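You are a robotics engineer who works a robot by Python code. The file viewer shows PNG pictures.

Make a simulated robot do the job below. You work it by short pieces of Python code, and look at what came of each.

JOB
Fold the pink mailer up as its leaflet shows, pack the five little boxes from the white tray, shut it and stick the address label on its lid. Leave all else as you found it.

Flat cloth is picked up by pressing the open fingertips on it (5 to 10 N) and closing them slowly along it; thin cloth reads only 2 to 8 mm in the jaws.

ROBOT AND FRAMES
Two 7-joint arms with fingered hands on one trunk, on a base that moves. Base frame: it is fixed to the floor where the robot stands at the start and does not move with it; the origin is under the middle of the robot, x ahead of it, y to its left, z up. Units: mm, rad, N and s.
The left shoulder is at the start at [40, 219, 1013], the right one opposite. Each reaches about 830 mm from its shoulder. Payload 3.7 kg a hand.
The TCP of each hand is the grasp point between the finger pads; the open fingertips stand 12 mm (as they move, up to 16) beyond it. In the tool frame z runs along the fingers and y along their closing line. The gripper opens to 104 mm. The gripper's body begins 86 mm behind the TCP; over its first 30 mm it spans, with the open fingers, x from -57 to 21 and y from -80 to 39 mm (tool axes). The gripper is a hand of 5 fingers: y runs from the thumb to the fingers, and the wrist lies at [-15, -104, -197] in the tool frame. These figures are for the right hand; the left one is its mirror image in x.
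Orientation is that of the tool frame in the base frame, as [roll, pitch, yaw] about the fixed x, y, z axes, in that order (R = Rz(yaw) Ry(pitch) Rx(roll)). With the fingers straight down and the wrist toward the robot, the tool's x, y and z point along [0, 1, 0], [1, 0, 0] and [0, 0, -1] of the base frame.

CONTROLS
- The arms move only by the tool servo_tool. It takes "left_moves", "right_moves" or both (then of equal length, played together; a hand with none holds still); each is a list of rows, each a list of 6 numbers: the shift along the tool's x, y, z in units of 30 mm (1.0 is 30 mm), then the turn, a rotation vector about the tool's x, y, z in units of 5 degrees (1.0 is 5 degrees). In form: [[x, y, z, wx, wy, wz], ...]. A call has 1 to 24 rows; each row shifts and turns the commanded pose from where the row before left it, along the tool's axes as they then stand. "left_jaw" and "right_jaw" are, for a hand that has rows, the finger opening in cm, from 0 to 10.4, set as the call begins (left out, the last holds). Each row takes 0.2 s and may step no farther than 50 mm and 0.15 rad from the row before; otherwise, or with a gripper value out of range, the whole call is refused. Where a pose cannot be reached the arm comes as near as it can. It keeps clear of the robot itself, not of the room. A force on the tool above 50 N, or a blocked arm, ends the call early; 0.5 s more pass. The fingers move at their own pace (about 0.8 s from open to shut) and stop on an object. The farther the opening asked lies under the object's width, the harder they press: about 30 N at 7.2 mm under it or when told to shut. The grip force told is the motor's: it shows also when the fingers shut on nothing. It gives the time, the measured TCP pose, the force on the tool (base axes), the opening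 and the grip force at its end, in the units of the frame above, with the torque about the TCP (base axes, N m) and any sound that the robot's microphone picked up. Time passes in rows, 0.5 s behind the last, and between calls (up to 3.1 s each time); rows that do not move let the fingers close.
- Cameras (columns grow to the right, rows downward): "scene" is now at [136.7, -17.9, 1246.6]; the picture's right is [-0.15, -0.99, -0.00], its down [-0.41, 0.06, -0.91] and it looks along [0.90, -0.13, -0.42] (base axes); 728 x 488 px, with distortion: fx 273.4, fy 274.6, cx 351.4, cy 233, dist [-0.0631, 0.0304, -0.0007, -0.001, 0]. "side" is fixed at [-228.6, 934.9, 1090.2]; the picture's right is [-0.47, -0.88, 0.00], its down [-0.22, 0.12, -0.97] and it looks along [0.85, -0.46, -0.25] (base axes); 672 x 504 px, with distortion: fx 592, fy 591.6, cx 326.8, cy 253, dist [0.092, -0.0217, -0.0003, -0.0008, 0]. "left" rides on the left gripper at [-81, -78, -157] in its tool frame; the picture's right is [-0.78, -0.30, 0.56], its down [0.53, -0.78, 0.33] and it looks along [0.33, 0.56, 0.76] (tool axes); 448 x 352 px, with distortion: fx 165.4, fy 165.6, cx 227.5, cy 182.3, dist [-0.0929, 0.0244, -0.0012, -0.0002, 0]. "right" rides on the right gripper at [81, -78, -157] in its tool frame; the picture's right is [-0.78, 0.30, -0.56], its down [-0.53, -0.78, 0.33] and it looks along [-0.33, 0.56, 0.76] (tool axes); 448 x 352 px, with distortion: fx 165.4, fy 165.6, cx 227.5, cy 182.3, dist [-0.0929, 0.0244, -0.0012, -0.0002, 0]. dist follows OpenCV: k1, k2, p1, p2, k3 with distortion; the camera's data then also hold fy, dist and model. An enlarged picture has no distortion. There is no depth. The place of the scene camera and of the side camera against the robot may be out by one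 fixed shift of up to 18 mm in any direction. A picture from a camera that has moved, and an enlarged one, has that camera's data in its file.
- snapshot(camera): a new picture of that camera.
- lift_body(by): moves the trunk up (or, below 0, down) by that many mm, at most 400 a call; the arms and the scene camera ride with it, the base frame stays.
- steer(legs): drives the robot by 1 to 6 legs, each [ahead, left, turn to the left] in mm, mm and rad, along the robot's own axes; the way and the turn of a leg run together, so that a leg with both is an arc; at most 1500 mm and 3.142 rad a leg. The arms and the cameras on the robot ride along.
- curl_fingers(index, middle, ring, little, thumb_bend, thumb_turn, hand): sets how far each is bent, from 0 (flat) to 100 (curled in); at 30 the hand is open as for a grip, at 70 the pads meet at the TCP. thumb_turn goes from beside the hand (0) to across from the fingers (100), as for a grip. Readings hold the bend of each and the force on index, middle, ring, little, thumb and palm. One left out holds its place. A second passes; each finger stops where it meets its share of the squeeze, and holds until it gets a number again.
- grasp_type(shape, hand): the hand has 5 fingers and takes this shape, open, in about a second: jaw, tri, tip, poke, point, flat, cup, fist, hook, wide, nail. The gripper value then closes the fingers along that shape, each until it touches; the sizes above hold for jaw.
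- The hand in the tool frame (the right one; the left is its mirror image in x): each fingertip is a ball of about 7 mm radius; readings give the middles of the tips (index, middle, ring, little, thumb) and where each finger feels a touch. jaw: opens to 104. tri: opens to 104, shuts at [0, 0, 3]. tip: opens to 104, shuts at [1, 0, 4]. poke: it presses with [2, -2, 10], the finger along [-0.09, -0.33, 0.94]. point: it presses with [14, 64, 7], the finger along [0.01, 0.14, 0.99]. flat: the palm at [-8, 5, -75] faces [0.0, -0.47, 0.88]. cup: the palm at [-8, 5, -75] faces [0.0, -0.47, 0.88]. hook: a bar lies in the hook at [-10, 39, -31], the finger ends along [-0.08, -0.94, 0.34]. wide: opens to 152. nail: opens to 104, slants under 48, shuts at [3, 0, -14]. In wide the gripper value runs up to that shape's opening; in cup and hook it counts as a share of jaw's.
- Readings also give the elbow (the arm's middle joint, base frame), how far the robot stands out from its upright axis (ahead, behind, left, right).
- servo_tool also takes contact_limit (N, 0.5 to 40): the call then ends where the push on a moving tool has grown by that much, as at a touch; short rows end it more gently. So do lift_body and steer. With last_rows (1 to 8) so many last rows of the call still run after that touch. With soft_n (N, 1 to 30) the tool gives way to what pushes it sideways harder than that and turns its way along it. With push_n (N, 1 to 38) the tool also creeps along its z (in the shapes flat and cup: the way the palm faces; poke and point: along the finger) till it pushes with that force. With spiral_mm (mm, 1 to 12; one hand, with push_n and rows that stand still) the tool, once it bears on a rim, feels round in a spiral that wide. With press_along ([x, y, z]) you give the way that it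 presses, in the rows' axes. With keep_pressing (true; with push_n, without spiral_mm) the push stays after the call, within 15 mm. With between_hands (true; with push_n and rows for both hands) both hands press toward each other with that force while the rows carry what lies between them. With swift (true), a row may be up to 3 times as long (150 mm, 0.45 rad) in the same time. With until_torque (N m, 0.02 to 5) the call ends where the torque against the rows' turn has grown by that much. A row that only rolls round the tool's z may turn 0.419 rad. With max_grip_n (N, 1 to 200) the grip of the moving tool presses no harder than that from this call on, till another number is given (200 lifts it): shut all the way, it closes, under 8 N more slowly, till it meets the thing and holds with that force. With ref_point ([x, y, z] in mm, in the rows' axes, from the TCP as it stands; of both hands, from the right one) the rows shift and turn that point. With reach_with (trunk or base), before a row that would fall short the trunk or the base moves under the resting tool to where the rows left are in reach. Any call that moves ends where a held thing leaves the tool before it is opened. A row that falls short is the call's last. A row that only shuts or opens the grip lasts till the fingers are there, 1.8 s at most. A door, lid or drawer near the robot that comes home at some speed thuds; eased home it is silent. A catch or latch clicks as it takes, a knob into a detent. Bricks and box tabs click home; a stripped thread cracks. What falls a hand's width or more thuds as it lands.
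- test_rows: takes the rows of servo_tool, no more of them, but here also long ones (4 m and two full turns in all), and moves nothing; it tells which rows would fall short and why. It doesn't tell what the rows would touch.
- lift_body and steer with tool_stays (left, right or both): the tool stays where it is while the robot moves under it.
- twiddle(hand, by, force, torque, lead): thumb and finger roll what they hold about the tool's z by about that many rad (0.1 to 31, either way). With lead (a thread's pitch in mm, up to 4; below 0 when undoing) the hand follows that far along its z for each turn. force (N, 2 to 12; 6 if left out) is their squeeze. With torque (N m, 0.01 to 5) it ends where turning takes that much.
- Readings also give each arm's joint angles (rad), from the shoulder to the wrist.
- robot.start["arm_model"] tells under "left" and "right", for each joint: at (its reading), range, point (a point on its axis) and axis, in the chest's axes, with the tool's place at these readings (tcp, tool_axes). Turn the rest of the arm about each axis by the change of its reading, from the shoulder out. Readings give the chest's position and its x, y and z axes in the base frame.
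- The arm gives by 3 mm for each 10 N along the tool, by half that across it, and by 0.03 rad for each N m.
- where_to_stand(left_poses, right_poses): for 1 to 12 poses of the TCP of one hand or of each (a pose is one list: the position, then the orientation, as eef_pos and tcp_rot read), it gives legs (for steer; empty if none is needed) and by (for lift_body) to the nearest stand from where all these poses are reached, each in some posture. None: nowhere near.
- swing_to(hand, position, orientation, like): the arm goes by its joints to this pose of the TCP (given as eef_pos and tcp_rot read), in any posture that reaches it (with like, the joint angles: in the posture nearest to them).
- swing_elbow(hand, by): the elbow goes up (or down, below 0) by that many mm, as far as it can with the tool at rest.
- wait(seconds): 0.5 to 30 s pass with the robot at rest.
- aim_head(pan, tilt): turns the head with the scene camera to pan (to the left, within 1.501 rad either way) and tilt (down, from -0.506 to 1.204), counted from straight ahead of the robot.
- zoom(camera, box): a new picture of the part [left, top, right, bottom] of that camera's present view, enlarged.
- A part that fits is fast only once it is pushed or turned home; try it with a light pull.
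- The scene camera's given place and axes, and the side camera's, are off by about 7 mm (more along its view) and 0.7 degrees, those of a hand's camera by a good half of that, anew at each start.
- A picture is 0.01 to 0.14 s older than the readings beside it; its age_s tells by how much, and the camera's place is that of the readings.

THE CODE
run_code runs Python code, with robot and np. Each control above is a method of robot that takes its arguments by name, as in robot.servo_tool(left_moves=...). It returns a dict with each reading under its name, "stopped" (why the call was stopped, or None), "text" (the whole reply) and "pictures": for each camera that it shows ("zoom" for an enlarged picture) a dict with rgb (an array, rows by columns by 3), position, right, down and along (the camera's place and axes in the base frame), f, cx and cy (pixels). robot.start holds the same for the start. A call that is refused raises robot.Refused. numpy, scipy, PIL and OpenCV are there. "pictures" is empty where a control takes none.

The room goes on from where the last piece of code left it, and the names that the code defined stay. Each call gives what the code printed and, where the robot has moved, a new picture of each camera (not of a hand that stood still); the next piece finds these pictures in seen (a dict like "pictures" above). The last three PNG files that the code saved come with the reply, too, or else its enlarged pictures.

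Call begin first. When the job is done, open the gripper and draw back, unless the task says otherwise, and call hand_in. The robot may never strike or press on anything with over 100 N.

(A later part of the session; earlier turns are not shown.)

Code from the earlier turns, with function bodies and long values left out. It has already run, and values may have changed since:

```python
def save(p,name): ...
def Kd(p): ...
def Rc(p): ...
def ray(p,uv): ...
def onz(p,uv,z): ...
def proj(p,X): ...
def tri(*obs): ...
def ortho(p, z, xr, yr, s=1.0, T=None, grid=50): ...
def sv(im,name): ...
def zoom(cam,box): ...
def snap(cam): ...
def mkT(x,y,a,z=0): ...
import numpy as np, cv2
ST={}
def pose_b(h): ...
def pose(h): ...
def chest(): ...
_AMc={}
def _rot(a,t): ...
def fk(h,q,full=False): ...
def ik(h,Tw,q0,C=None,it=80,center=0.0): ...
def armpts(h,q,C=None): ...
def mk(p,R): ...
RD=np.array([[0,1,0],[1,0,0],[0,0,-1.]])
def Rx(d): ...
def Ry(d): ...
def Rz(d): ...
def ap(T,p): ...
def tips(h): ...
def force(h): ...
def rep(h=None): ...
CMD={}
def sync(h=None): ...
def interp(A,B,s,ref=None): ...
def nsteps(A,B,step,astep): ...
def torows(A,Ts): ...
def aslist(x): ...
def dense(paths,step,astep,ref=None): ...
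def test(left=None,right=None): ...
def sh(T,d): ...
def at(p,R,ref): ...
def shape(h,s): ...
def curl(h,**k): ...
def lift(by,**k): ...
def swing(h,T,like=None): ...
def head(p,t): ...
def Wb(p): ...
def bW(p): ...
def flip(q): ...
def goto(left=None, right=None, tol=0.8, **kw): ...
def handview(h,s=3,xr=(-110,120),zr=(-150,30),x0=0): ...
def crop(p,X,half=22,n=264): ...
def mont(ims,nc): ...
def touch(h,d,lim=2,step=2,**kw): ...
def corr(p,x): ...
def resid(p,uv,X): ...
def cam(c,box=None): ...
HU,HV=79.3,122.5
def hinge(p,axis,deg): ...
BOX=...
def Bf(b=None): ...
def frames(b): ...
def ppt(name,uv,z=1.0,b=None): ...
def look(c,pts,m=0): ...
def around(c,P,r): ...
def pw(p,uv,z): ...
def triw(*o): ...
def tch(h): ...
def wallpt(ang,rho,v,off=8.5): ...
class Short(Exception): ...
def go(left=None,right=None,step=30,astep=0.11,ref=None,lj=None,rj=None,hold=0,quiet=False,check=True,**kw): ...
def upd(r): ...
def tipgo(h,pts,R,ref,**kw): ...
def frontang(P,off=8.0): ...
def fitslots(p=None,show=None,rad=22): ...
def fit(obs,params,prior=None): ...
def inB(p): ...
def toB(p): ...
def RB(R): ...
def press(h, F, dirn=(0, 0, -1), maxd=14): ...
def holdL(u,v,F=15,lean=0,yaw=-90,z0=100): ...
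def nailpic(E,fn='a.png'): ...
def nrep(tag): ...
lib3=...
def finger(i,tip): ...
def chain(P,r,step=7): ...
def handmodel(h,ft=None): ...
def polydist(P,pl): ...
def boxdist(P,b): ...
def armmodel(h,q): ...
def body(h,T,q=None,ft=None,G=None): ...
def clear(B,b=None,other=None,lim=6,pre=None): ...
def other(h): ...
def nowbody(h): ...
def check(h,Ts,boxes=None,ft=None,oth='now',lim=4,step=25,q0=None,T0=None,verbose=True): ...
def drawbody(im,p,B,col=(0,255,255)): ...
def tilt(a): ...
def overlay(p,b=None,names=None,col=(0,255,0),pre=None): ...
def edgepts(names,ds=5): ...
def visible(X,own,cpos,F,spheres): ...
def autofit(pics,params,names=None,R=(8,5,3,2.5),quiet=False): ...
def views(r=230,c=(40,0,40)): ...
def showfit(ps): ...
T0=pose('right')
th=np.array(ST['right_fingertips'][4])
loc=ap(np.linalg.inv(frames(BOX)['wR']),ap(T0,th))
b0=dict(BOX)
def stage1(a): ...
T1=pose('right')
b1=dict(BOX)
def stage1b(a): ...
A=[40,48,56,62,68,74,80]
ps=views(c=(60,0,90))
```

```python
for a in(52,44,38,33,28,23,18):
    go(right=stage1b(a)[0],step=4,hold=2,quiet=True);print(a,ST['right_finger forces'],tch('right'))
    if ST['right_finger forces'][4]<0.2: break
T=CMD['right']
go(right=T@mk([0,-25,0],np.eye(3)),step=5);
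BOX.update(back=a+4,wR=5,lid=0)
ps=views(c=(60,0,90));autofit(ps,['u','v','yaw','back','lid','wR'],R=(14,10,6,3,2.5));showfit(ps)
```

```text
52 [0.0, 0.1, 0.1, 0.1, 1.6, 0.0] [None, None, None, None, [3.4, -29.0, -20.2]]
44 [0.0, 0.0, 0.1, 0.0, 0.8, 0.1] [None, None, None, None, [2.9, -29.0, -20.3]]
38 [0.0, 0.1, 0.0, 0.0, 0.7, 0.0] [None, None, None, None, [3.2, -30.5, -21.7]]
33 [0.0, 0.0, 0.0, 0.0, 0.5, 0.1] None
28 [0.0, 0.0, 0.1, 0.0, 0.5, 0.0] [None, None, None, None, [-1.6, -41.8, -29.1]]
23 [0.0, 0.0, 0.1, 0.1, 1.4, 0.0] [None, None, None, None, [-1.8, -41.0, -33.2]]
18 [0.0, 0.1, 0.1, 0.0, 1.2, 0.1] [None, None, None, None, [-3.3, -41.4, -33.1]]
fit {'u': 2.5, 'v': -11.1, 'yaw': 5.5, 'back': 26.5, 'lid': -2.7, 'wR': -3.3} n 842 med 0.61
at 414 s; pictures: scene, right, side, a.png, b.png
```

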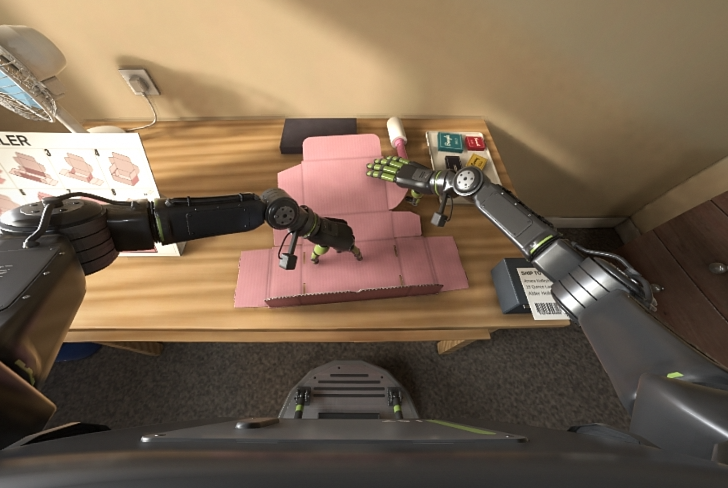

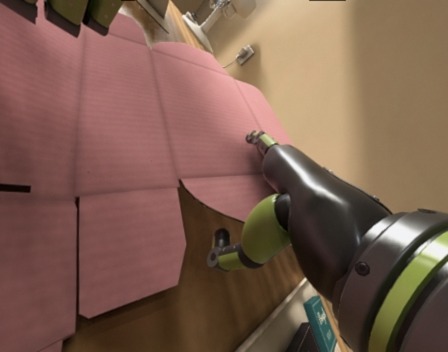

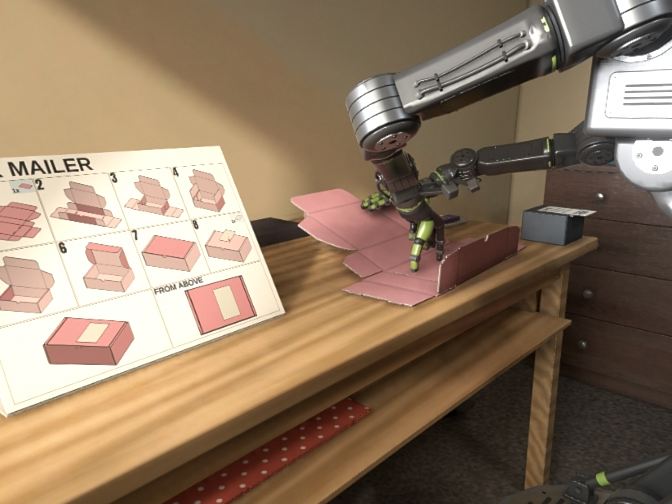

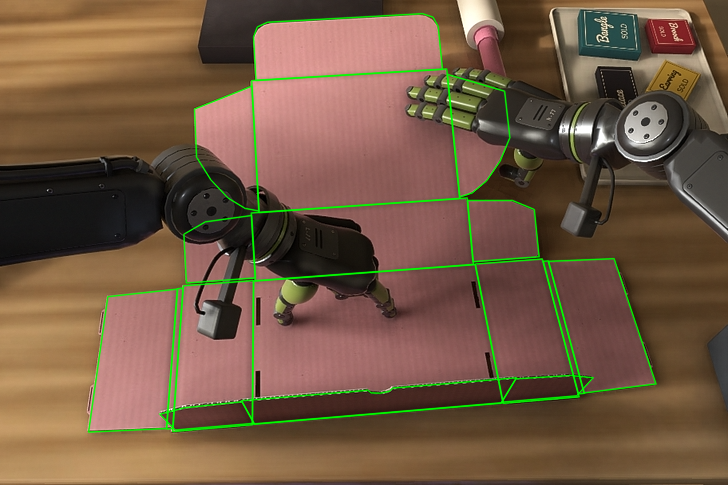

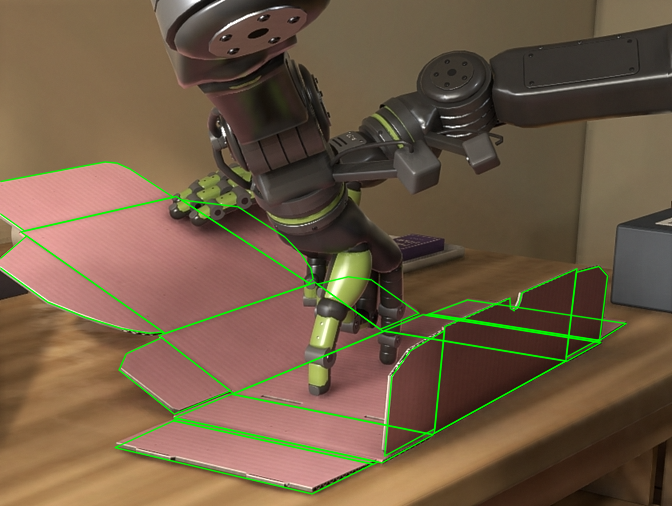

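```python
sync()
go(right=[sh(CMD['right'],[-20,-30,40]),mk([60,-260,200],Rz(65)@RD)],quiet=True)
go(left=[sh(CMD['left'],[0,0,60]),mk(inB([0,150,170]),RB(Rz(-90)@RD))],lj=104,quiet=True)
lift(-70)
shape('right','fist');curl('right',index=0,thumb_turn=100,thumb_bend=100);upd(robot.wait(seconds=1))
print(ST['right_fingertips'],ST['right_bend']);rep()
for (u,v,lean,yaw) in[(-25,160,0,-90),(-25,175,-10,-90),(-20,190,-10,-90),(-20,175,-15,-90),(-15,190,-15,-100)]:
    T=mk(inB([u,v,12]),RB(Ry(lean)@Rz(yaw)@RD));q,e,_=ik('left',T,ST['left_joint angles'])
    print(u,v,lean,yaw,q.round(2),{k:x for k,x in clear(body('left',T,q),dict(BOX,back=124,lid=6,wR=10),lim=12).items() if k[1] not in('table','base','oL','iL','sL')})
```

```text
[[6.3, -0.8, -55.5], [-10.6, -6.9, -56.4], [-25.8, -10.1, -63.1], [-37.0, -10.4, -67.1], [18.9, 26.3, -23.6]] [97.0, 100.0, 100.0, 100.0, 95.0, 84.0]
t 426.8 stopped: None
  left pos [-15.2 140.4  91.7] F [-0.8 -0.5  0.1] w 95.9 ff [0.0, 0.0, 0.0, 0.0, 0.0, 0.0] q [ 1.38  1.03 -1.64  2.03  1.74 -0.86 -0.62]
  right pos [  57.6 -256.4  128.2] F [ 0.4 -0.7  0.4] w 28.5 ff [0.0, 0.1, 0.0, 0.0, 0.0, 0.0] q [ 0.94  1.14 -0.94  1.82  1.7  -1.12 -0.61]
-25 160 0 -90 [ 1.21  1.03 -1.73  1.99  1.61 -0.67 -0.69] {('ring', 'wL'): 1.2, ('little', 'wL'): -7.4, ('thenar', 'wL'): 11.0, ('palm', 'wL'): -12.1, ('wrist', 'wL'): 6.0}
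-25 175 -10 -90 [ 1.19  1.12 -1.77  2.11  1.33 -0.56 -0.58] {('ring', 'wL'): 9.9, ('little', 'wL'): -6.9, ('palm', 'wL'): -9.6}
-20 190 -10 -90 [ 1.19  1.16 -1.76  2.09  1.42 -0.56 -0.69] {('ring', 'wL'): 6.1, ('little', 'wL'): -6.5, ('palm', 'wL'): -5.9}
-20 175 -15 -90 [ 1.18  1.14 -1.77  2.14  1.15 -0.52 -0.49] {('ring', 'wL'): 11.2, ('little', 'wL'): -5.8, ('palm', 'wL'): -8.7}
-15 190 -15 -100 [ 1.2   1.14 -1.75  2.07  1.46 -0.6  -0.91] {('little', 'wL'): -5.9, ('palm', 'wL'): -9.7}
at 427 s; pictures: scene, right, left, side
```

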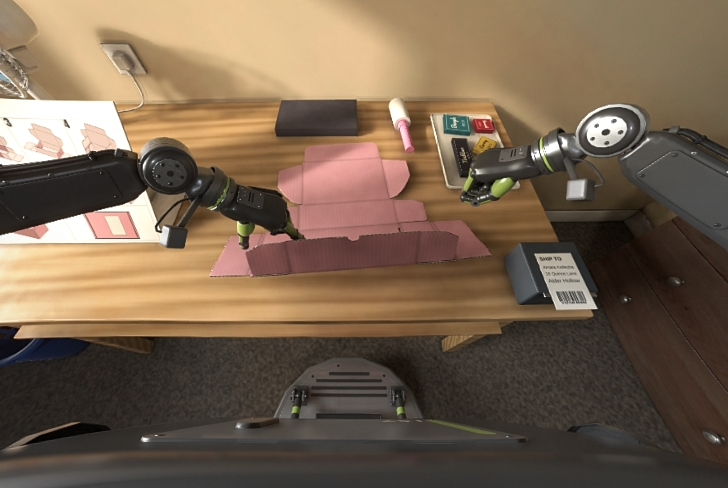

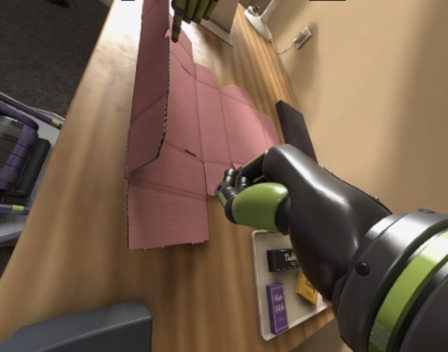

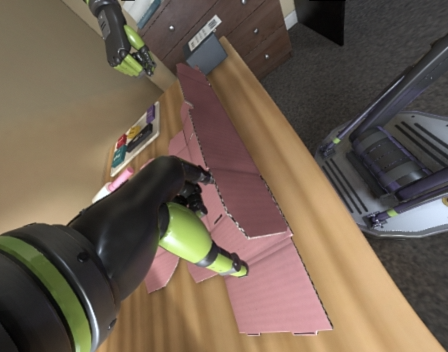

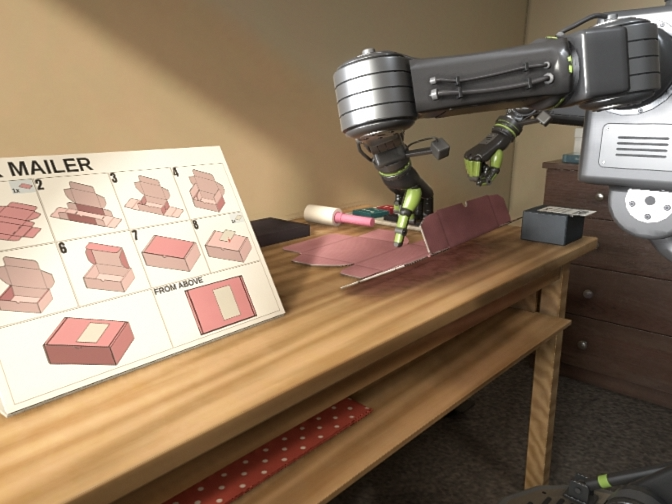

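```python
sync();go(left=sh(CMD['left'],[15,0,70]),quiet=True)
lib3=lib3.replace("B=Bf(b);F={'base':B}","B=Bf(b)@hinge([HU,0,0],[0,1,0],b.get('pitch',0));F={'base':B}")
_ov=overlay;exec(lib3);overlay=_ov
BOX.update(pitch=29,back=29,lid=0,wR=0)
ps=views(c=(60,0,60),r=260);autofit(ps,['u','v','yaw','back','pitch','front'],R=(16,12,8,5,3,2.5));showfit(ps)
shape('right','tip');upd(robot.wait(seconds=1));curl('right',index=0,middle=100,ring=100,little=100);curl('right',thumb_turn=100,thumb_bend=100);upd(robot.wait(seconds=1))
print(ST['right_fingertips'],ST['right_bend'])
```

```text
fit {'u': 4.2, 'v': -10.5, 'yaw': 5.3, 'back': 26.6, 'pitch': 26.4, 'front': 87.1} n 891 med 0.71
[[11.7, 96.8, -24.7], [-9.8, -6.5, -56.7], [-25.4, -8.3, -61.7], [-35.1, -9.6, -67.4], [11.9, 37.0, -33.3]] [0.0, 100.0, 100.0, 100.0, 100.0, 93.0]
at 439 s; pictures: scene, right, left, side, a.png, b.png
```

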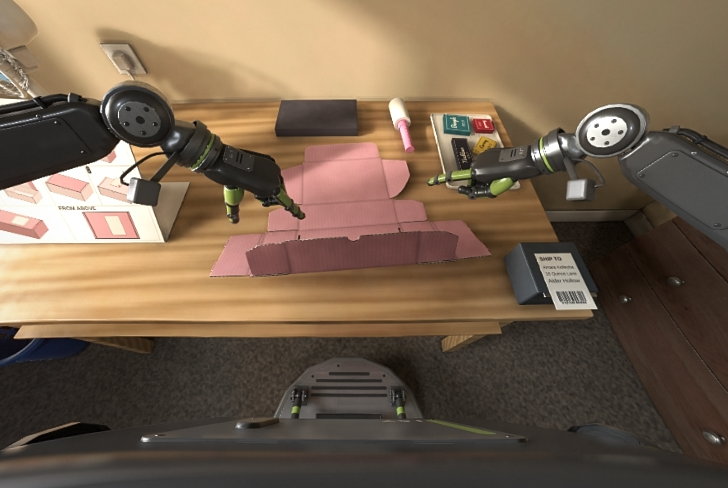

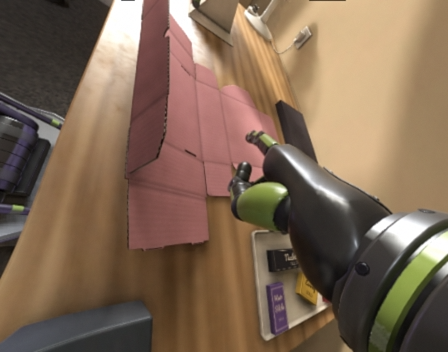

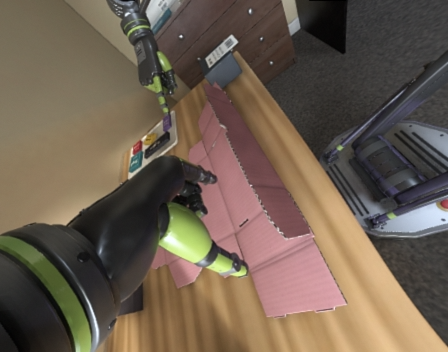

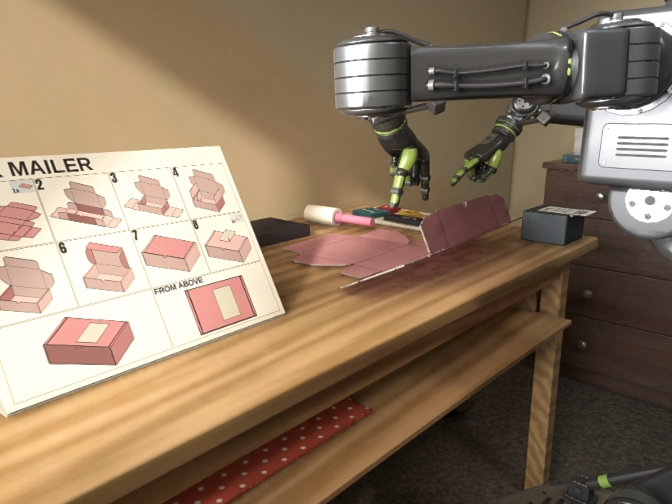

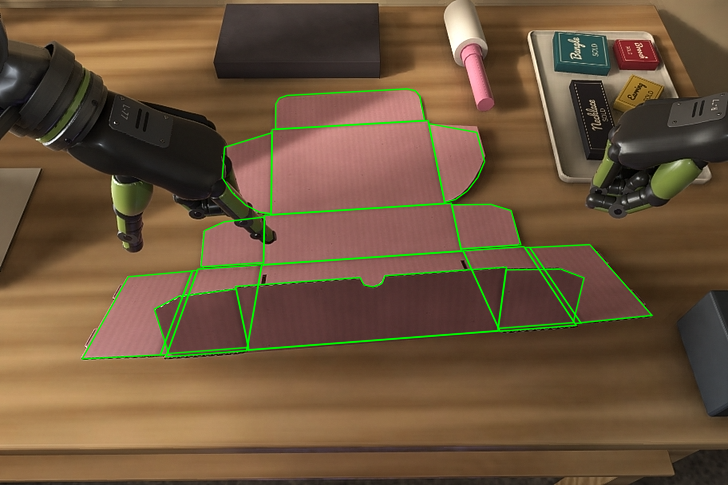

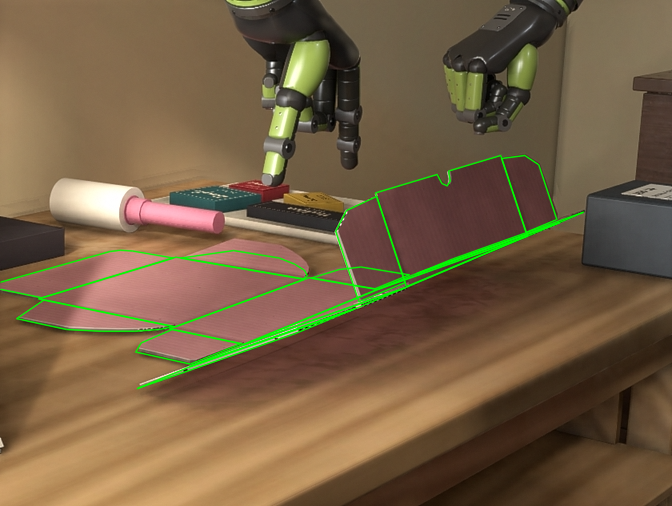

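```python
shape('left','tip');sync('left');go(left=CMD['left'],lj=104,hold=3,quiet=True)
bf=dict(BOX,pitch=0,back=124,lid=6,wR=10)
for (u,v,lean,yaw) in[(-50,195,0,-90),(-45,200,0,-90),(-45,205,-5,-90),(-40,210,-5,-90),(-45,205,0,-100),(-35,205,0,-75)]:
    T=mk(inB([u,v,12]),RB(Ry(lean)@Rz(yaw)@RD));q,e,_=ik('left',T,ST['left_joint angles'])
    print(u,v,lean,yaw,q.round(2),{k:x for k,x in clear(body('left',T,q),bf,lim=14).items() if k[1] not in('table','base','oL','iL','sL')})
IDX=np.array(ST['right_fingertips'][0])
def rodR(h,yaw,slope,roll):
    # index direction: yaw in the blank's frame, slope down; roll 0 = palm down, + = palm toward the left of the pointing direction
    m=np.array([-1,1,1.]) if h=='left' else np.ones(3)
    d=np.array([0,0.76,0.65]);d/=np.linalg.norm(d);n=np.array([0,-d[2],d[1]]);A=np.c_[d,n,np.cross(d,n)]
    Bm=np.c_[[1,0,0],[0,0,-1.],[0,1,0]]
    return RB(Rz(yaw)@Ry(slope)@Rx(roll)@Bm@A.T)
def stage2(a):
    b=dict(BOX,pitch=0,back=a,wR=12,lid=4)
    P=ppt('wR',(250,-148),-7.5,b)
    return at(P,rodR('right',np.interp(a,[25,60,100],[68,78,88]),np.interp(a,[25,60],[8,0]),np.interp(a,[25,60,110],[0,10,40])),IDX),b
A=[20,30,45,60,75,90,105,122]
Ts=[stage2(a)[0] for a in A];Ts=[sh(Ts[0],[-20,-50,70]),sh(Ts[0],[-20,-50,0])]+Ts
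bs=[dict(BOX,pitch=0)]*3+[stage2(a)[1] for a in A[1:]]
_=check('right',Ts,bs,lim=8,oth=None)
```

```text
-50 195 0 -90 [ 1.17  1.16 -1.71  2.06  1.64 -0.68 -0.79] {('little', 'wL'): 4.9, ('palm', 'wL'): 4.9}
-45 200 0 -90 [ 1.17  1.17 -1.71  2.04  1.67 -0.69 -0.83] {('little', 'wL'): 4.7, ('palm', 'wL'): 6.1}
-45 205 -5 -90 [ 1.16  1.21 -1.73  2.1   1.56 -0.62 -0.79] {('little', 'wL'): 8.0, ('palm', 'wL'): 9.1}
-40 210 -5 -90 [ 1.16  1.22 -1.72  2.08  1.59 -0.62 -0.84] {('little', 'wL'): 10.1, ('palm', 'wL'): 11.8}
-45 205 0 -100 [ 1.16  1.14 -1.67  1.98  1.81 -0.8  -1.08] {('little', 'wL'): 5.3, ('palm', 'wL'): 5.6}
-35 205 0 -75 [ 1.18  1.21 -1.75  2.1   1.42 -0.57 -0.41] {('ring', 'wL'): 11.4, ('palm', 'wL'): 9.5}
0 q [ 1.2   0.38 -0.75  0.06  2.09 -1.54 -1.92] margin 0.03 IKERR 20 {}
1 q [ 1.07  0.37 -0.63  0.06  2.02 -1.49 -1.99] margin 0.03 IKERR 35 {'middle/tray': -17.9, 'ring/tray': -15.6, 'little/tray': -9.4, 'thumb/tray': -14.4, 'thenar/tray': -4.9, 'wrist/tray': 8.7}
2 q [ 1.08  0.28 -0.6   0.06  1.98 -1.41 -1.96] margin 0.03 IKERR 37 {'index/wR': -8.1, 'middle/tray': -17.9, 'ring/tray': -15.6, 'little/tray': -9.4, 'thumb/tray': -8.5, 'thenar/tray': -4.9, 'wrist/tray': 8.7}
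3 q [ 1.11  0.3  -0.59  0.06  1.97 -1.46 -1.93] margin 0.03 IKERR 30 {'index/wR': -8.8, 'middle/tray': 10.3, 'ring/tray': 1.0, 'little/tray': 2.5, 'thenar/tray': 8.5}
4 q [ 1.13  0.32 -0.57  0.06  1.96 -1.59 -1.86] margin 0.03 IKERR 16 {'index/wR': -8.8}
5 q [ 1.13  0.33 -0.56  0.06  1.98 -1.72 -1.81] margin 0.03 IKERR 4 {'index/wR': -4.9}
6 q [ 1.13  0.35 -0.62  0.06  2.01 -1.86 -1.67] margin 0.03 IKERR 21 {'index/wR': -0.7}
7 q [ 1.13  0.38 -1.49  0.06  2.83 -1.98 -1.58] margin 0.03 IKERR 38 {'index/wR': 0.3}
8 q [ 1.07  0.37 -1.52  0.06  2.83 -1.98 -1.49] margin 0.03 IKERR 74 {'index/wR': 0.3}
9 q [ 0.97  0.38 -1.52  0.06  2.83 -1.98 -1.52] margin 0.03 IKERR 100 {'index/wR': 0.2, 'wrist/disp': 8.9, 'fore/disp': 5.3}
at 444 s; pictures: scene, side
```

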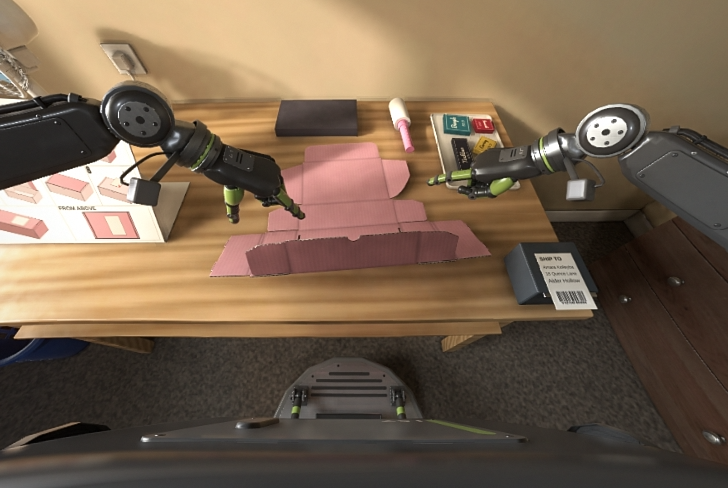

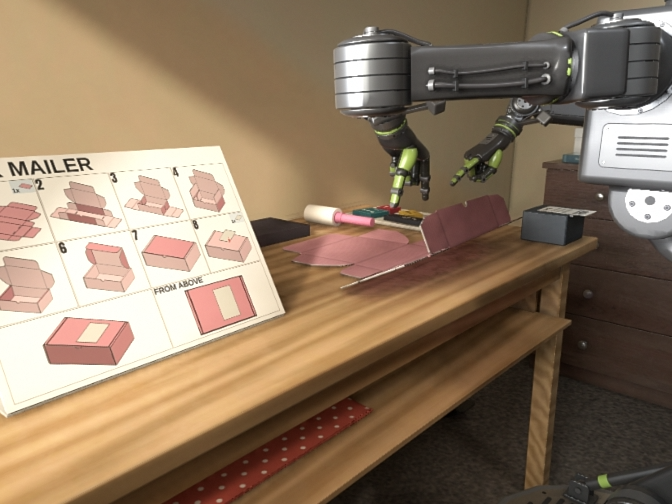

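```python
shape('right','tip');shape('right','nail');sync('right');go(right=CMD['right'],rj=46,hold=5,quiet=True)
curl('right',index=0,middle=0,ring=0,little=0);upd(robot.wait(seconds=1));print(ST['right_fingertips'])
th=np.array(ST['right_fingertips'][4])
def stage2(a,ins=0,w=None):
    b=dict(BOX,pitch=0,back=a,wR=np.interp(a,[25,45],[0,14]) if w is None else w,lid=np.interp(a,[25,45],[-2,4]))
    F=frames(b);yaw=np.interp(a,[25,55,90],[50,62,90]);tl=np.interp(a,[25,60,100],[15,20,30])
    R=F['lid'][:3,:3]@Rz(yaw)@Ry(-tl)@RD
    P=ap(F['wR'],[np.interp(a,[25,90],[228,236]),-165.5-ins,-7.2])
    return at(P,R,th),b
A=[26,35,45,60,75,90,100,110,122]
Ts=[stage2(a)[0] for a in A];Ta=stage2(23,30)[0];Ts=[sh(Ta,[-20,-15,50]),Ta,stage2(23)[0]]+Ts
bs=[dict(BOX,pitch=0,lid=-2)]*3+[stage2(a)[1] for a in A]
TLh=mk(inB([-42,207,12]),RB(Ry(-4)@Rz(-88)@RD));qL=ik('left',TLh,ST['left_joint angles'])[0]
_=check('right',Ts,bs,lim=8,oth=body('left',TLh,qL))
```

```text
[[11.1, 87.8, -17.9], [-10.0, 67.5, -6.5], [-30.5, 54.6, -11.0], [-45.3, 44.0, -26.4], [0.8, -30.9, -15.5]]
0 q [ 0.83  0.7  -0.84  1.34  1.68 -0.58 -1.05] margin 0.73  {}
1 q [ 0.8   0.56 -0.81  1.13  1.75 -0.58 -1.27] margin 0.96  {'middle/wR': -3.8, 'index/lid': 3.1, 'middle/lid': 5.3, 'index/wR': 7.2}
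2 q [ 0.82  0.54 -0.87  1.17  1.68 -0.52 -1.17] margin 0.94  {'index/lid': 3.1, 'middle/lid': -7.7, 'middle/tuck': -1.4, 'middle/wR': -7.4, 'ring/wR': 0.8, 'ring/lid': -1.5, 'ring/tuck': 2.2, 'thumb/wR': -0.5}
3 q [ 0.79  0.56 -0.85  1.23  1.68 -0.49 -1.21] margin 0.96  {'middle/lid': 1.3, 'ring/lid': 5.6, 'middle/tuck': 4.9, 'ring/wR': 4.5, 'thumb/wR': -0.4}
4 q [ 0.66  0.6  -0.72  1.39  1.8  -0.45 -1.5 ] margin 0.99  {'middle/lid': 5.3, 'ring/lid': 7.8, 'ring/wR': 6.5, 'thumb/wR': -0.4}
5 q [ 0.48  0.59 -0.52  1.53  1.94 -0.48 -1.89] margin 0.92  {'thumb/wR': -0.4}
6 q [ 0.32  0.55 -0.33  1.64  2.05 -0.65 -2.31] margin 0.69  {'thumb/wR': -0.4}
7 q [ 0.21  0.56 -0.22  1.72  2.09 -0.84 -2.66] margin 0.34  {'thumb/wR': -0.3}
8 q [ 0.1   0.59 -0.15  1.82  2.07 -0.96 -2.96] margin 0.04  {'thumb/wR': -0.3}
9 q [ 0.16 -0.23  0.58  1.83  1.48 -1.88 -2.97] margin 0.03 IKERR 21 {'thumb/wR': -0.3, 'fore/disp': 10.6}
10 q [-0.03 -0.04  0.37  1.92  1.75 -1.68 -2.97] margin 0.03 IKERR 40 {'thumb/wR': -0.3, 'wrist/disp': -11.5, 'fore/disp': 10.2, 'cam/iR': 3.8, 'cam/table': 3.1}
11 q [ 0.11 -0.21  0.67  2.03  1.68 -1.98 -2.97] margin 0.03 IKERR 73 {'index/front': -4.3, 'thumb/wR': -0.3, 'cam/iR': -11.2, 'cam/table': -23.0, 'wrist/disp': -35.3, 'middle/front': 2.9, 'index/eFR': -4.0, 'middle/eFR': 5.7, 'palm/eFR': -9.4}
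at 453 s; pictures: scene, right, side
```

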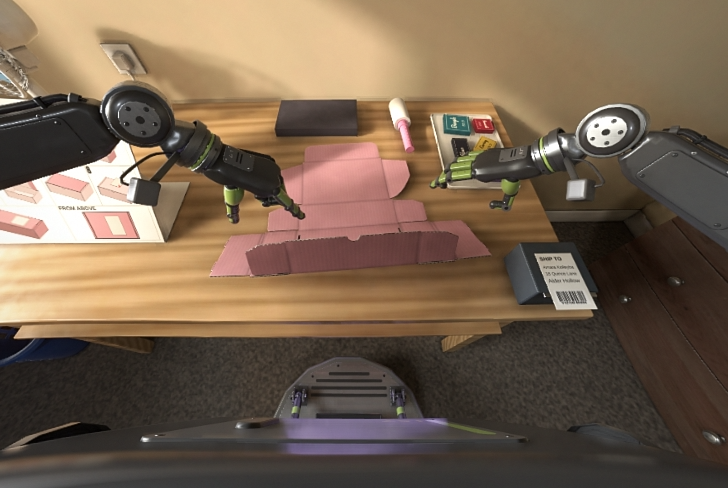

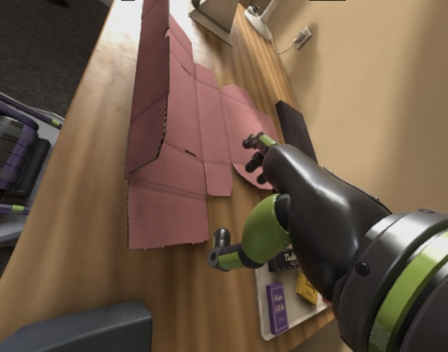

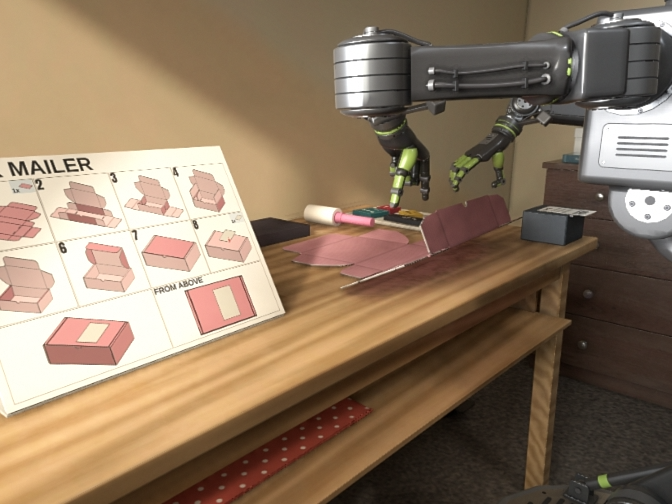

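```python
upd(robot.wait(seconds=1));print(ST['right_fingertips'])
def hookpose(a,yaw,tl,lag,uu=236,ins=0,w=14,lid=4):
    b=dict(BOX,pitch=0,back=a,wR=w,lid=lid);F=frames(b)
    R=F['lid'][:3,:3]@Ry(lag)@Rz(yaw)@Ry(-tl)@RD
    return at(ap(F['wR'],[uu,-165.5-ins,-7.2]),R,th),b
G=handmodel('right');OL=body('left',TLh,qL);rg=_AMc['right'][4]
for a in(90,122):
  for yaw in(80,100):
    for tl in(30,45,60):
        for lag in(20,35,50,65):
            T,b=hookpose(a,yaw,tl,lag);q,e,ea=ik('right',T,[0.5,0.8,-0.5,1.8,1.9,-0.7,-2.0],center=0.1)
            c={k[0]+'/'+k[1]:v for k,v in clear(body('right',T,q,G=G),b,OL,lim=5).items() if not(k==('thumb','wR') and v>-1.5)}
            if e<1 and not c: print(a,yaw,tl,lag,q.round(2),round(np.minimum(q-rg[:,0],rg[:,1]-q).min(),2))
```

```text
[[12.7, 95.6, -23.4], [-10.6, 105.8, -19.5], [-31.6, 97.7, -24.2], [-52.8, 76.2, -35.9], [0.8, -30.9, -15.5]]
90 80 30 20 [ 0.13  0.44 -0.    1.81  1.92 -1.13 -2.46] 0.55
90 80 30 35 [ 0.21  0.62 -0.15  1.84  1.94 -1.   -2.14] 0.68
90 80 45 35 [ 0.29  0.47 -0.05  1.61  2.08 -1.37 -2.29] 0.63
90 80 45 50 [ 0.35  0.55 -0.14  1.61  2.1  -1.3  -2.02] 0.71
90 80 60 65 [ 0.44  0.47 -0.13  1.36  2.24 -1.51 -1.89] 0.5
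90 100 30 20 [ 0.28  0.71 -0.25  1.86  1.84 -1.07 -2.39] 0.61
90 100 30 35 [ 0.44  0.78 -0.39  1.81  1.89 -1.12 -2.12] 0.7
90 100 30 50 [ 0.6   0.79 -0.5   1.72  1.95 -1.21 -1.88] 0.79
90 100 45 20 [ 0.4   0.61 -0.21  1.64  1.98 -1.43 -2.52] 0.48
90 100 45 35 [ 0.5   0.65 -0.32  1.58  2.05 -1.44 -2.28] 0.56
90 100 45 50 [ 0.6   0.66 -0.41  1.49  2.11 -1.48 -2.05] 0.53
90 100 60 20 [ 0.56  0.56 -0.29  1.38  2.11 -1.72 -2.62] 0.29
90 100 60 35 [ 0.62  0.57 -0.35  1.31  2.19 -1.72 -2.39] 0.28
90 100 60 50 [ 0.67  0.56 -0.4   1.23  2.25 -1.74 -2.16] 0.27
90 100 60 65 [ 0.72  0.53 -0.42  1.14  2.29 -1.76 -1.93] 0.25
at 456 s; pictures: scene, right, side
```

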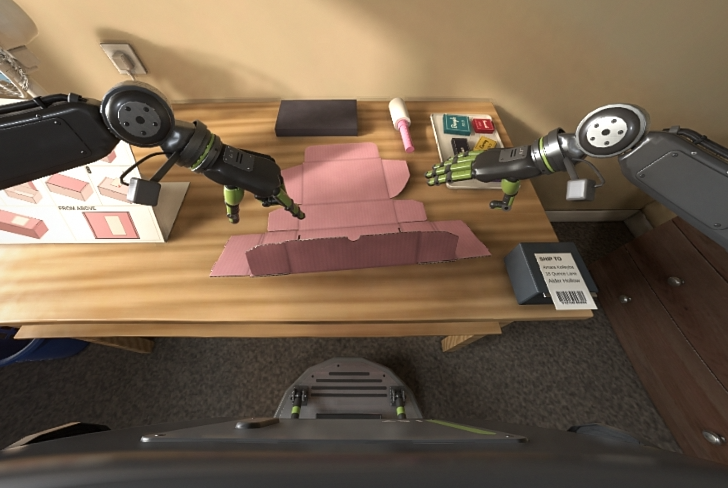

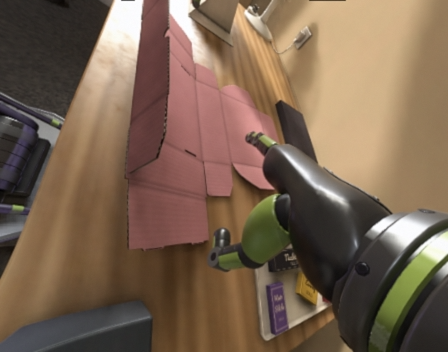

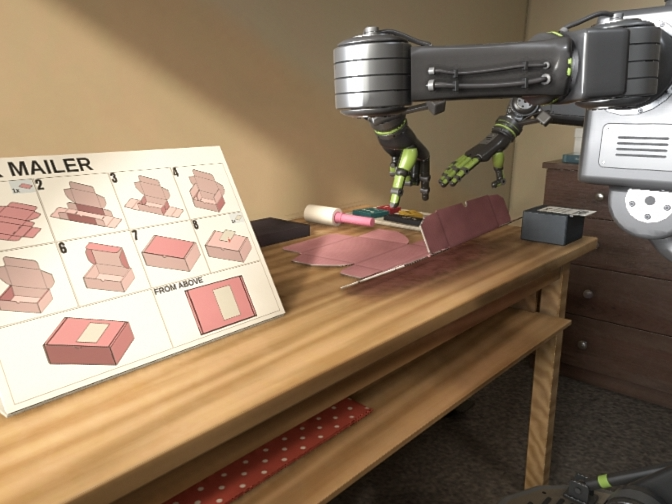

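```python
for yaw,tl,lag in[(100,30,50),(100,45,50),(100,45,65),(110,35,60),(110,45,70),(120,35,60)]:
    T,b=hookpose(122,yaw,tl,lag);q,e,ea=ik('right',T,[0.5,0.8,-0.5,1.8,1.9,-0.7,-2.0],center=0.1)
    print(yaw,tl,lag,q.round(2),round(e,1),{k[0]+'/'+k[1]:v for k,v in clear(body('right',T,q,G=G),b,OL,lim=5).items()})
FT_ROD=[[11.7, 96.8, -24.7], [-9.8, -6.5, -56.7], [-25.4, -8.3, -61.7], [-35.1, -9.6, -67.4], [11.9, 37.0, -33.3]]
for a in(55,90,122):
  for yaw,sl,ro in[(75,10,0),(85,10,20),(90,20,30)]:
    b=dict(BOX,pitch=0,back=a,wR=12,lid=4);T=at(ppt('wR',(250,-150),-7.5,b),rodR('right',yaw,sl,ro),FT_ROD[0])
    q,e,ea=ik('right',T,[0.9,1.0,-0.9,1.6,1.7,-1.1,-0.7],center=0.1)
    print(a,yaw,sl,ro,q.round(2),round(e,1),{k[0]+'/'+k[1]:v for k,v in clear(body('right',T,q,ft=FT_ROD),b,OL,lim=5).items()})
```

```text
100 30 50 [-0.1   0.73 -0.06  2.08  1.85 -1.03 -2.52] 0.0 {'thumb/wR': -0.3, 'cam/disp': 13.8}
100 45 50 [ 0.05  0.64 -0.05  1.89  1.98 -1.4  -2.59] 0.0 {'thumb/wR': -0.3, 'cam/disp': -4.2}
100 45 65 [ 0.15  0.73 -0.16  1.85  2.06 -1.38 -2.34] 0.0 {'little/tuck': -3.3, 'thumb/wR': -0.3}
110 35 60 [ 0.16  0.91 -0.29  2.03  1.9  -1.13 -2.32] 0.0 {'thumb/wR': -0.3}
110 45 70 [ 0.33  0.84 -0.35  1.84  2.06 -1.4  -2.24] 0.0 {'little/tuck': -2.0, 'thumb/wR': -0.3}
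120 35 60 [ 0.34  0.99 -0.47  2.05  1.83 -1.15 -2.26] 0.0 {'thumb/wR': -0.3}
55 75 10 0 [ 0.94  0.52 -0.6   0.68  1.97 -1.45 -1.61] 0.0 {'index/wR': -8.2}
55 85 10 20 [ 1.1   0.42 -0.7   0.36  1.96 -1.72 -1.47] 21.8 {'index/wR': -1.1}
55 90 20 30 [ 1.18  0.43 -0.82  0.4   1.88 -1.77 -1.28] 23.6 {'index/wR': -0.1}
90 75 10 0 [ 0.59  0.85 -0.52  1.38  2.1  -1.27 -1.36] 0.0 {'index/wR': 0.2}
90 85 10 20 [ 0.78  0.76 -0.67  1.12  2.15 -1.55 -1.19] 0.0 {'index/wR': 0.3}
90 90 20 30 [ 0.95  0.78 -0.85  1.11  2.12 -1.63 -1.  ] 0.0 {'index/wR': 0.3}
122 75 10 0 [ 0.22  1.04 -0.4   1.68  2.21 -1.11 -1.46] 0.0 {'index/wR': 0.3}
122 85 10 20 [ 0.44  0.97 -0.57  1.49  2.24 -1.39 -1.22] 0.0 {'index/wR': 0.3}
122 90 20 30 [ 0.65  1.02 -0.76  1.51  2.18 -1.46 -0.99] 0.0 {'index/wR': 0.3}
at 456 s; pictures: none, as the robot has not moved
```

```python
def pit(a): return Bf()@hinge([HU,0,0],[0,1,0],a)@np.linalg.inv(Bf())
TLh=mk(inB([-42,207,13]),RB(Ry(-3)@Rz(-88)@RD))
Ts=[pit(27)@sh(TLh,[10,0,90]),pit(27)@sh(TLh,[0,0,8])]+[pit(a)@TLh for a in(26,20,14,8,3,0)]
bs=[dict(BOX,pitch=a) for a in(26.4,26.4,26,20,14,8,3,0)]
_=check('left',Ts,bs,lim=4)
```

```text
0 q [ 1.42  0.95 -1.55  1.57  2.22 -1.33 -0.82] margin 0.63  {}
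1 q [ 1.28  1.02 -1.61  1.71  2.15 -1.16 -0.86] margin 0.66  {}
2 q [ 1.26  1.03 -1.61  1.73  2.13 -1.12 -0.86] margin 0.74  {'index/oL': 0.5, 'thumb/iL': 3.0}
3 q [ 1.25  1.08 -1.63  1.83  2.03 -1.01 -0.86] margin 0.68  {'index/oL': 0.5, 'thumb/iL': 3.0}
4 q [ 1.23  1.13 -1.65  1.92  1.93 -0.9  -0.85] margin 0.59  {'index/oL': 0.5, 'thumb/iL': 3.0}
5 q [ 1.2   1.17 -1.67  2.    1.8  -0.78 -0.84] margin 0.52  {'index/oL': 0.5, 'thumb/iL': 3.0}
6 q [ 1.18  1.19 -1.7   2.05  1.68 -0.69 -0.81] margin 0.46  {'index/oL': 0.5, 'thumb/iL': 3.0}
7 q [ 1.16  1.21 -1.71  2.08  1.6  -0.63 -0.78] margin 0.44  {'index/oL': 0.5, 'thumb/iL': 3.0, 'index/table': 2.5}
at 456 s; pictures: none, as the robot has not moved
```

```python
goto(left=Ts[:2],tol=2)
go(left=Ts[2:],step=4,hold=2);rep('left')
press('left',18)
BOX.update(pitch=0,lid=-2)
ps=views(c=(60,0,60),r=250);autofit(ps,['u','v','yaw','back','lid','front','wR'],R=(12,8,5,3,2.5));showfit(ps)
```

```text
dev left [ 1.2  2.1 -1.3] 0.3
t 466.7 stopped: None
  left pos [-55.5 193.8  11.7] F [ 1.1  0.4 -0.2] w 95.9 ff [0.2, 0.0, 0.1, 0.0, 0.1, 0.0] q [ 1.14  1.21 -1.68  2.07  1.61 -0.65 -0.8 ]
press left 10.1 mm [ 0.5 -0.4 19.1] [9.8, 0.0, 0.1, 0.0, 8.8, 0.0] 88.5
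fit {'u': 2.4, 'v': -10.9, 'yaw': 5.5, 'back': 29.3, 'lid': -3.2, 'front': 88.1, 'wR': 10.0} n 943 med 0.57
at 476 s; pictures: scene, left, side, a.png, b.png
```

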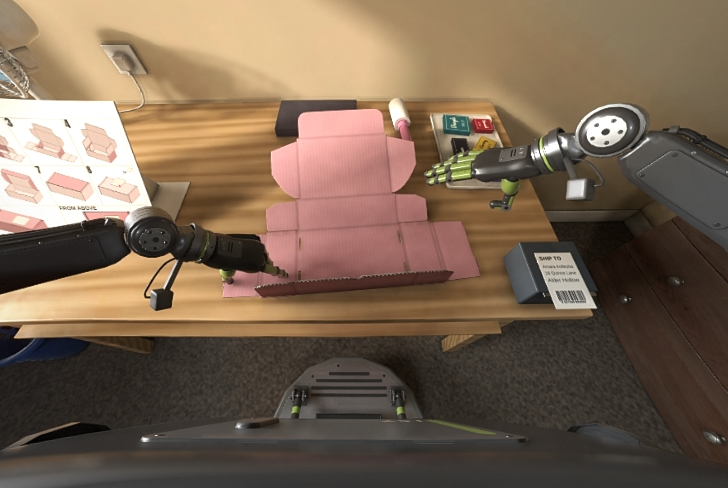

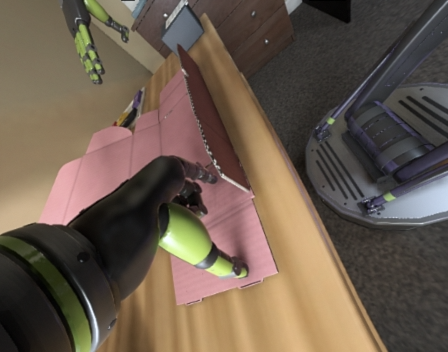

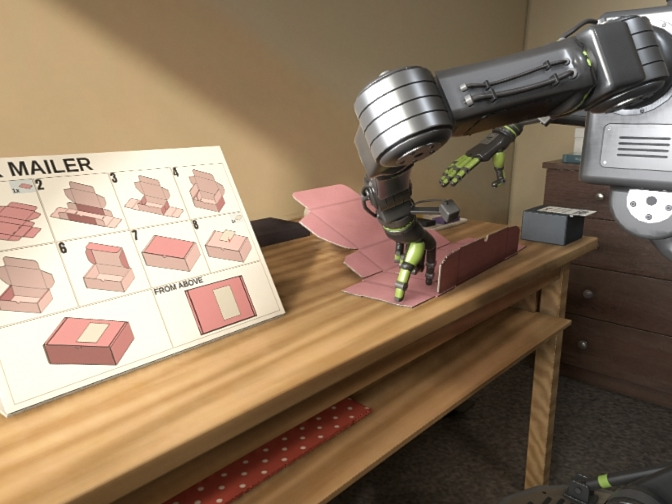

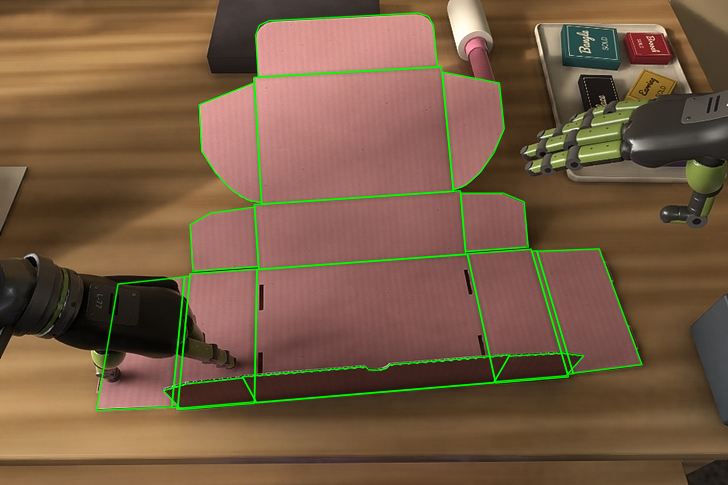

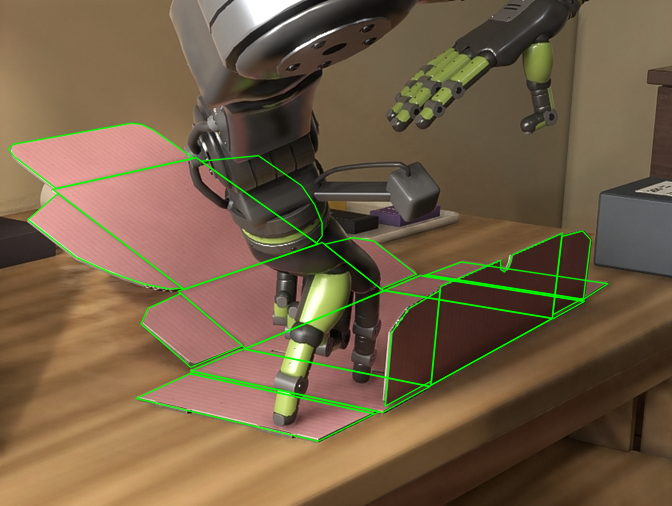

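```python
def stage2(a,ins=0,w=None,lid=None):
    k=[28,45,65,90,122]
    return hookpose(a,np.interp(a,k,[52,64,80,100,113]),np.interp(a,k,[20,22,26,31,35]),np.interp(a,k,[0,8,22,38,56]),uu=np.interp(a,[28,90],[232,240]),ins=ins-2,
        w=np.interp(a,[29,45],[10,20]) if w is None else w,lid=np.interp(a,[29,45],[-3,4]) if lid is None else lid)
A=[29,36,45,55,65,78,90,100,110,121]
Ta=stage2(27.5,32)[0]
Ts=[sh(Ta,[-20,-15,40]),Ta,stage2(27.5)[0]]+[stage2(a)[0] for a in A]
bs=[dict(BOX)]*3+[stage2(a)[1] for a in A]
_=check('right',Ts,bs,lim=6)
test(right=Ts)
```

```text
0 q [ 0.75  0.71 -0.74  1.38  1.86 -0.59 -1.3 ] margin 0.73  {}
1 q [ 0.74  0.59 -0.72  1.2   1.9  -0.61 -1.47] margin 0.96  {}
2 q [ 0.75  0.55 -0.77  1.22  1.84 -0.54 -1.41] margin 0.95  {'thumb/wR': -1.2}
3 q [ 0.74  0.55 -0.76  1.23  1.85 -0.55 -1.44] margin 0.95  {'thumb/wR': -1.5}
4 q [ 0.69  0.59 -0.69  1.34  1.9  -0.58 -1.59] margin 0.96  {'thumb/wR': -1.0}
5 q [ 0.6   0.64 -0.6   1.47  1.96 -0.63 -1.78] margin 0.9  {'thumb/wR': -0.3}
6 q [ 0.6   0.68 -0.58  1.54  1.99 -0.75 -1.87] margin 0.87  {'thumb/wR': -0.3}
7 q [ 0.59  0.74 -0.57  1.61  2.02 -0.85 -1.94] margin 0.85  {'thumb/wR': -0.3}
8 q [ 0.57  0.81 -0.55  1.71  2.03 -0.96 -2.04] margin 0.8  {'thumb/wR': -0.3}
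9 q [ 0.54  0.88 -0.55  1.81  2.03 -1.04 -2.12] margin 0.7  {'thumb/wR': -0.3}
10 q [ 0.46  0.95 -0.52  1.91  2.02 -1.02 -2.2 ] margin 0.61  {'thumb/wR': -0.3}
11 q [ 0.36  1.01 -0.5   2.    2.01 -1.   -2.3 ] margin 0.52  {'thumb/wR': -0.3, 'thenar/wR': 5.6}
12 q [ 0.26  1.07 -0.48  2.07  1.97 -0.95 -2.41] margin 0.44  {'thumb/wR': -0.3, 'thenar/wR': 5.2}
test: every row is in reach
right fingertips at the last pose, as now bent (base frame): [[662.0, 20.0, 864.0], [658.0, 39.0, 880.0], [666.0, 42.0, 902.0], [683.0, 34.0, 928.0], [782.0, -21.0, 881.0]]
at 479 s; pictures: scene, side
```

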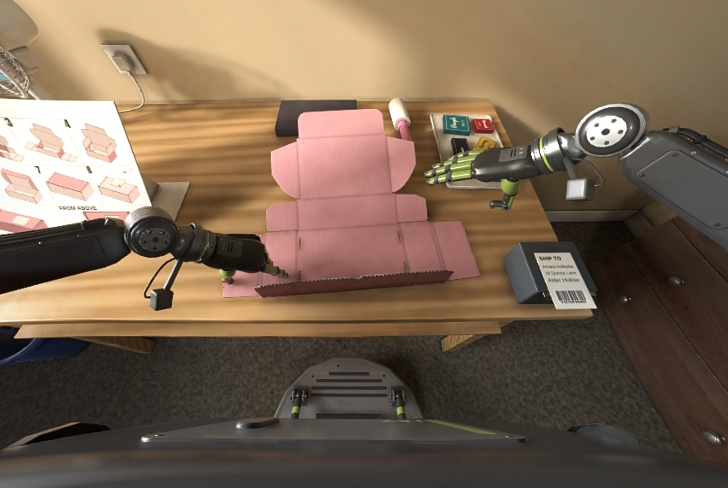

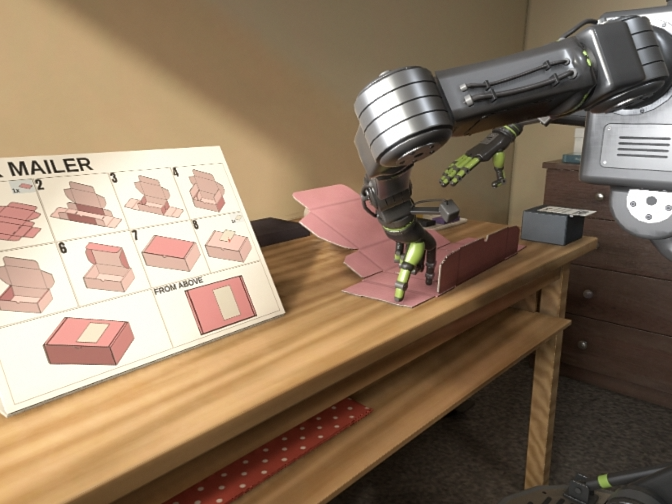

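```python
goto(right=Ts[:2],tol=1.5)
go(right=stage2(27.5,3)[0],step=4,hold=1);print(ST['right_finger forces'],tch('right'))
for seg in([36,45],[55,65]):
    go(right=[stage2(a)[0] for a in seg],step=4,astep=0.05,ref=th,hold=2);rep();print(tch('right'))
    BOX.update({k:stage2(seg[-1])[1][k] for k in('back','wR','lid')})
    ps=views(c=(60,0,100),r=250);autofit(ps,['u','v','yaw','back','lid','wR'])
    print('thumb in wing',ap(np.linalg.inv(frames(BOX)['wR']),tips('right')[4]))
showfit(ps);save(zoom('right',[150,170,310,296]),'c.png')
```

```text
dev right [ 1.8 -0.5 -3.2] 0.2
[0.0, 0.0, 0.1, 0.0, 0.1, 0.0] None
  dev right [ 0.4 -0.3 -3.3] 0.5
t 491.5 stopped: None
  left pos [-54.  189.3  10.4] F [-0.5  0.2 19.3] w 89.4 ff [10.4, 0.1, 0.0, 0.1, 8.6, 0.0] q [ 1.13  1.2  -1.68  2.07  1.6  -0.64 -0.79]
  right pos [ 206.5 -125.   126.2] F [ 0.6  1.  -0.8] w 112.8 ff [0.0, 0.0, 0.0, 0.0, 0.8, 0.0] q [ 0.6   0.62 -0.58  1.48  1.93 -0.65 -1.77]
[None, None, None, None, [1.9, -27.1, -19.9]]
fit {'u': 3.2, 'v': -10.6, 'yaw': 5.9, 'back': 46.4, 'lid': 0.3, 'wR': 22.8} n 850 med 0.71
thumb in wing [ 230.56 -164.76  -10.18]
t 498.4 stopped: None
  left pos [-53.9 189.4  10.4] F [-0.7 -0.5 18.9] w 89.3 ff [10.4, 0.1, 0.0, 0.0, 8.3, 0.0] q [ 1.13  1.2  -1.68  2.07  1.6  -0.64 -0.8 ]
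  right pos [ 155.  -125.4  154.1] F [ 0.5  0.8 -0.7] w 113.0 ff [0.0, 0.0, 0.1, 0.0, 1.4, 0.1] q [ 0.59  0.72 -0.55  1.59  2.   -0.88 -1.94]
[None, None, None, None, [2.5, -25.8, -19.4]]
fit {'u': 3.1, 'v': -9.2, 'yaw': 6.1, 'back': 60.7, 'lid': 2.2, 'wR': 34.9} n 729 med 0.76
thumb in wing [ 235.35 -168.29  -10.95]
at 502 s; pictures: scene, right, side, a.png, b.png, c.png
```

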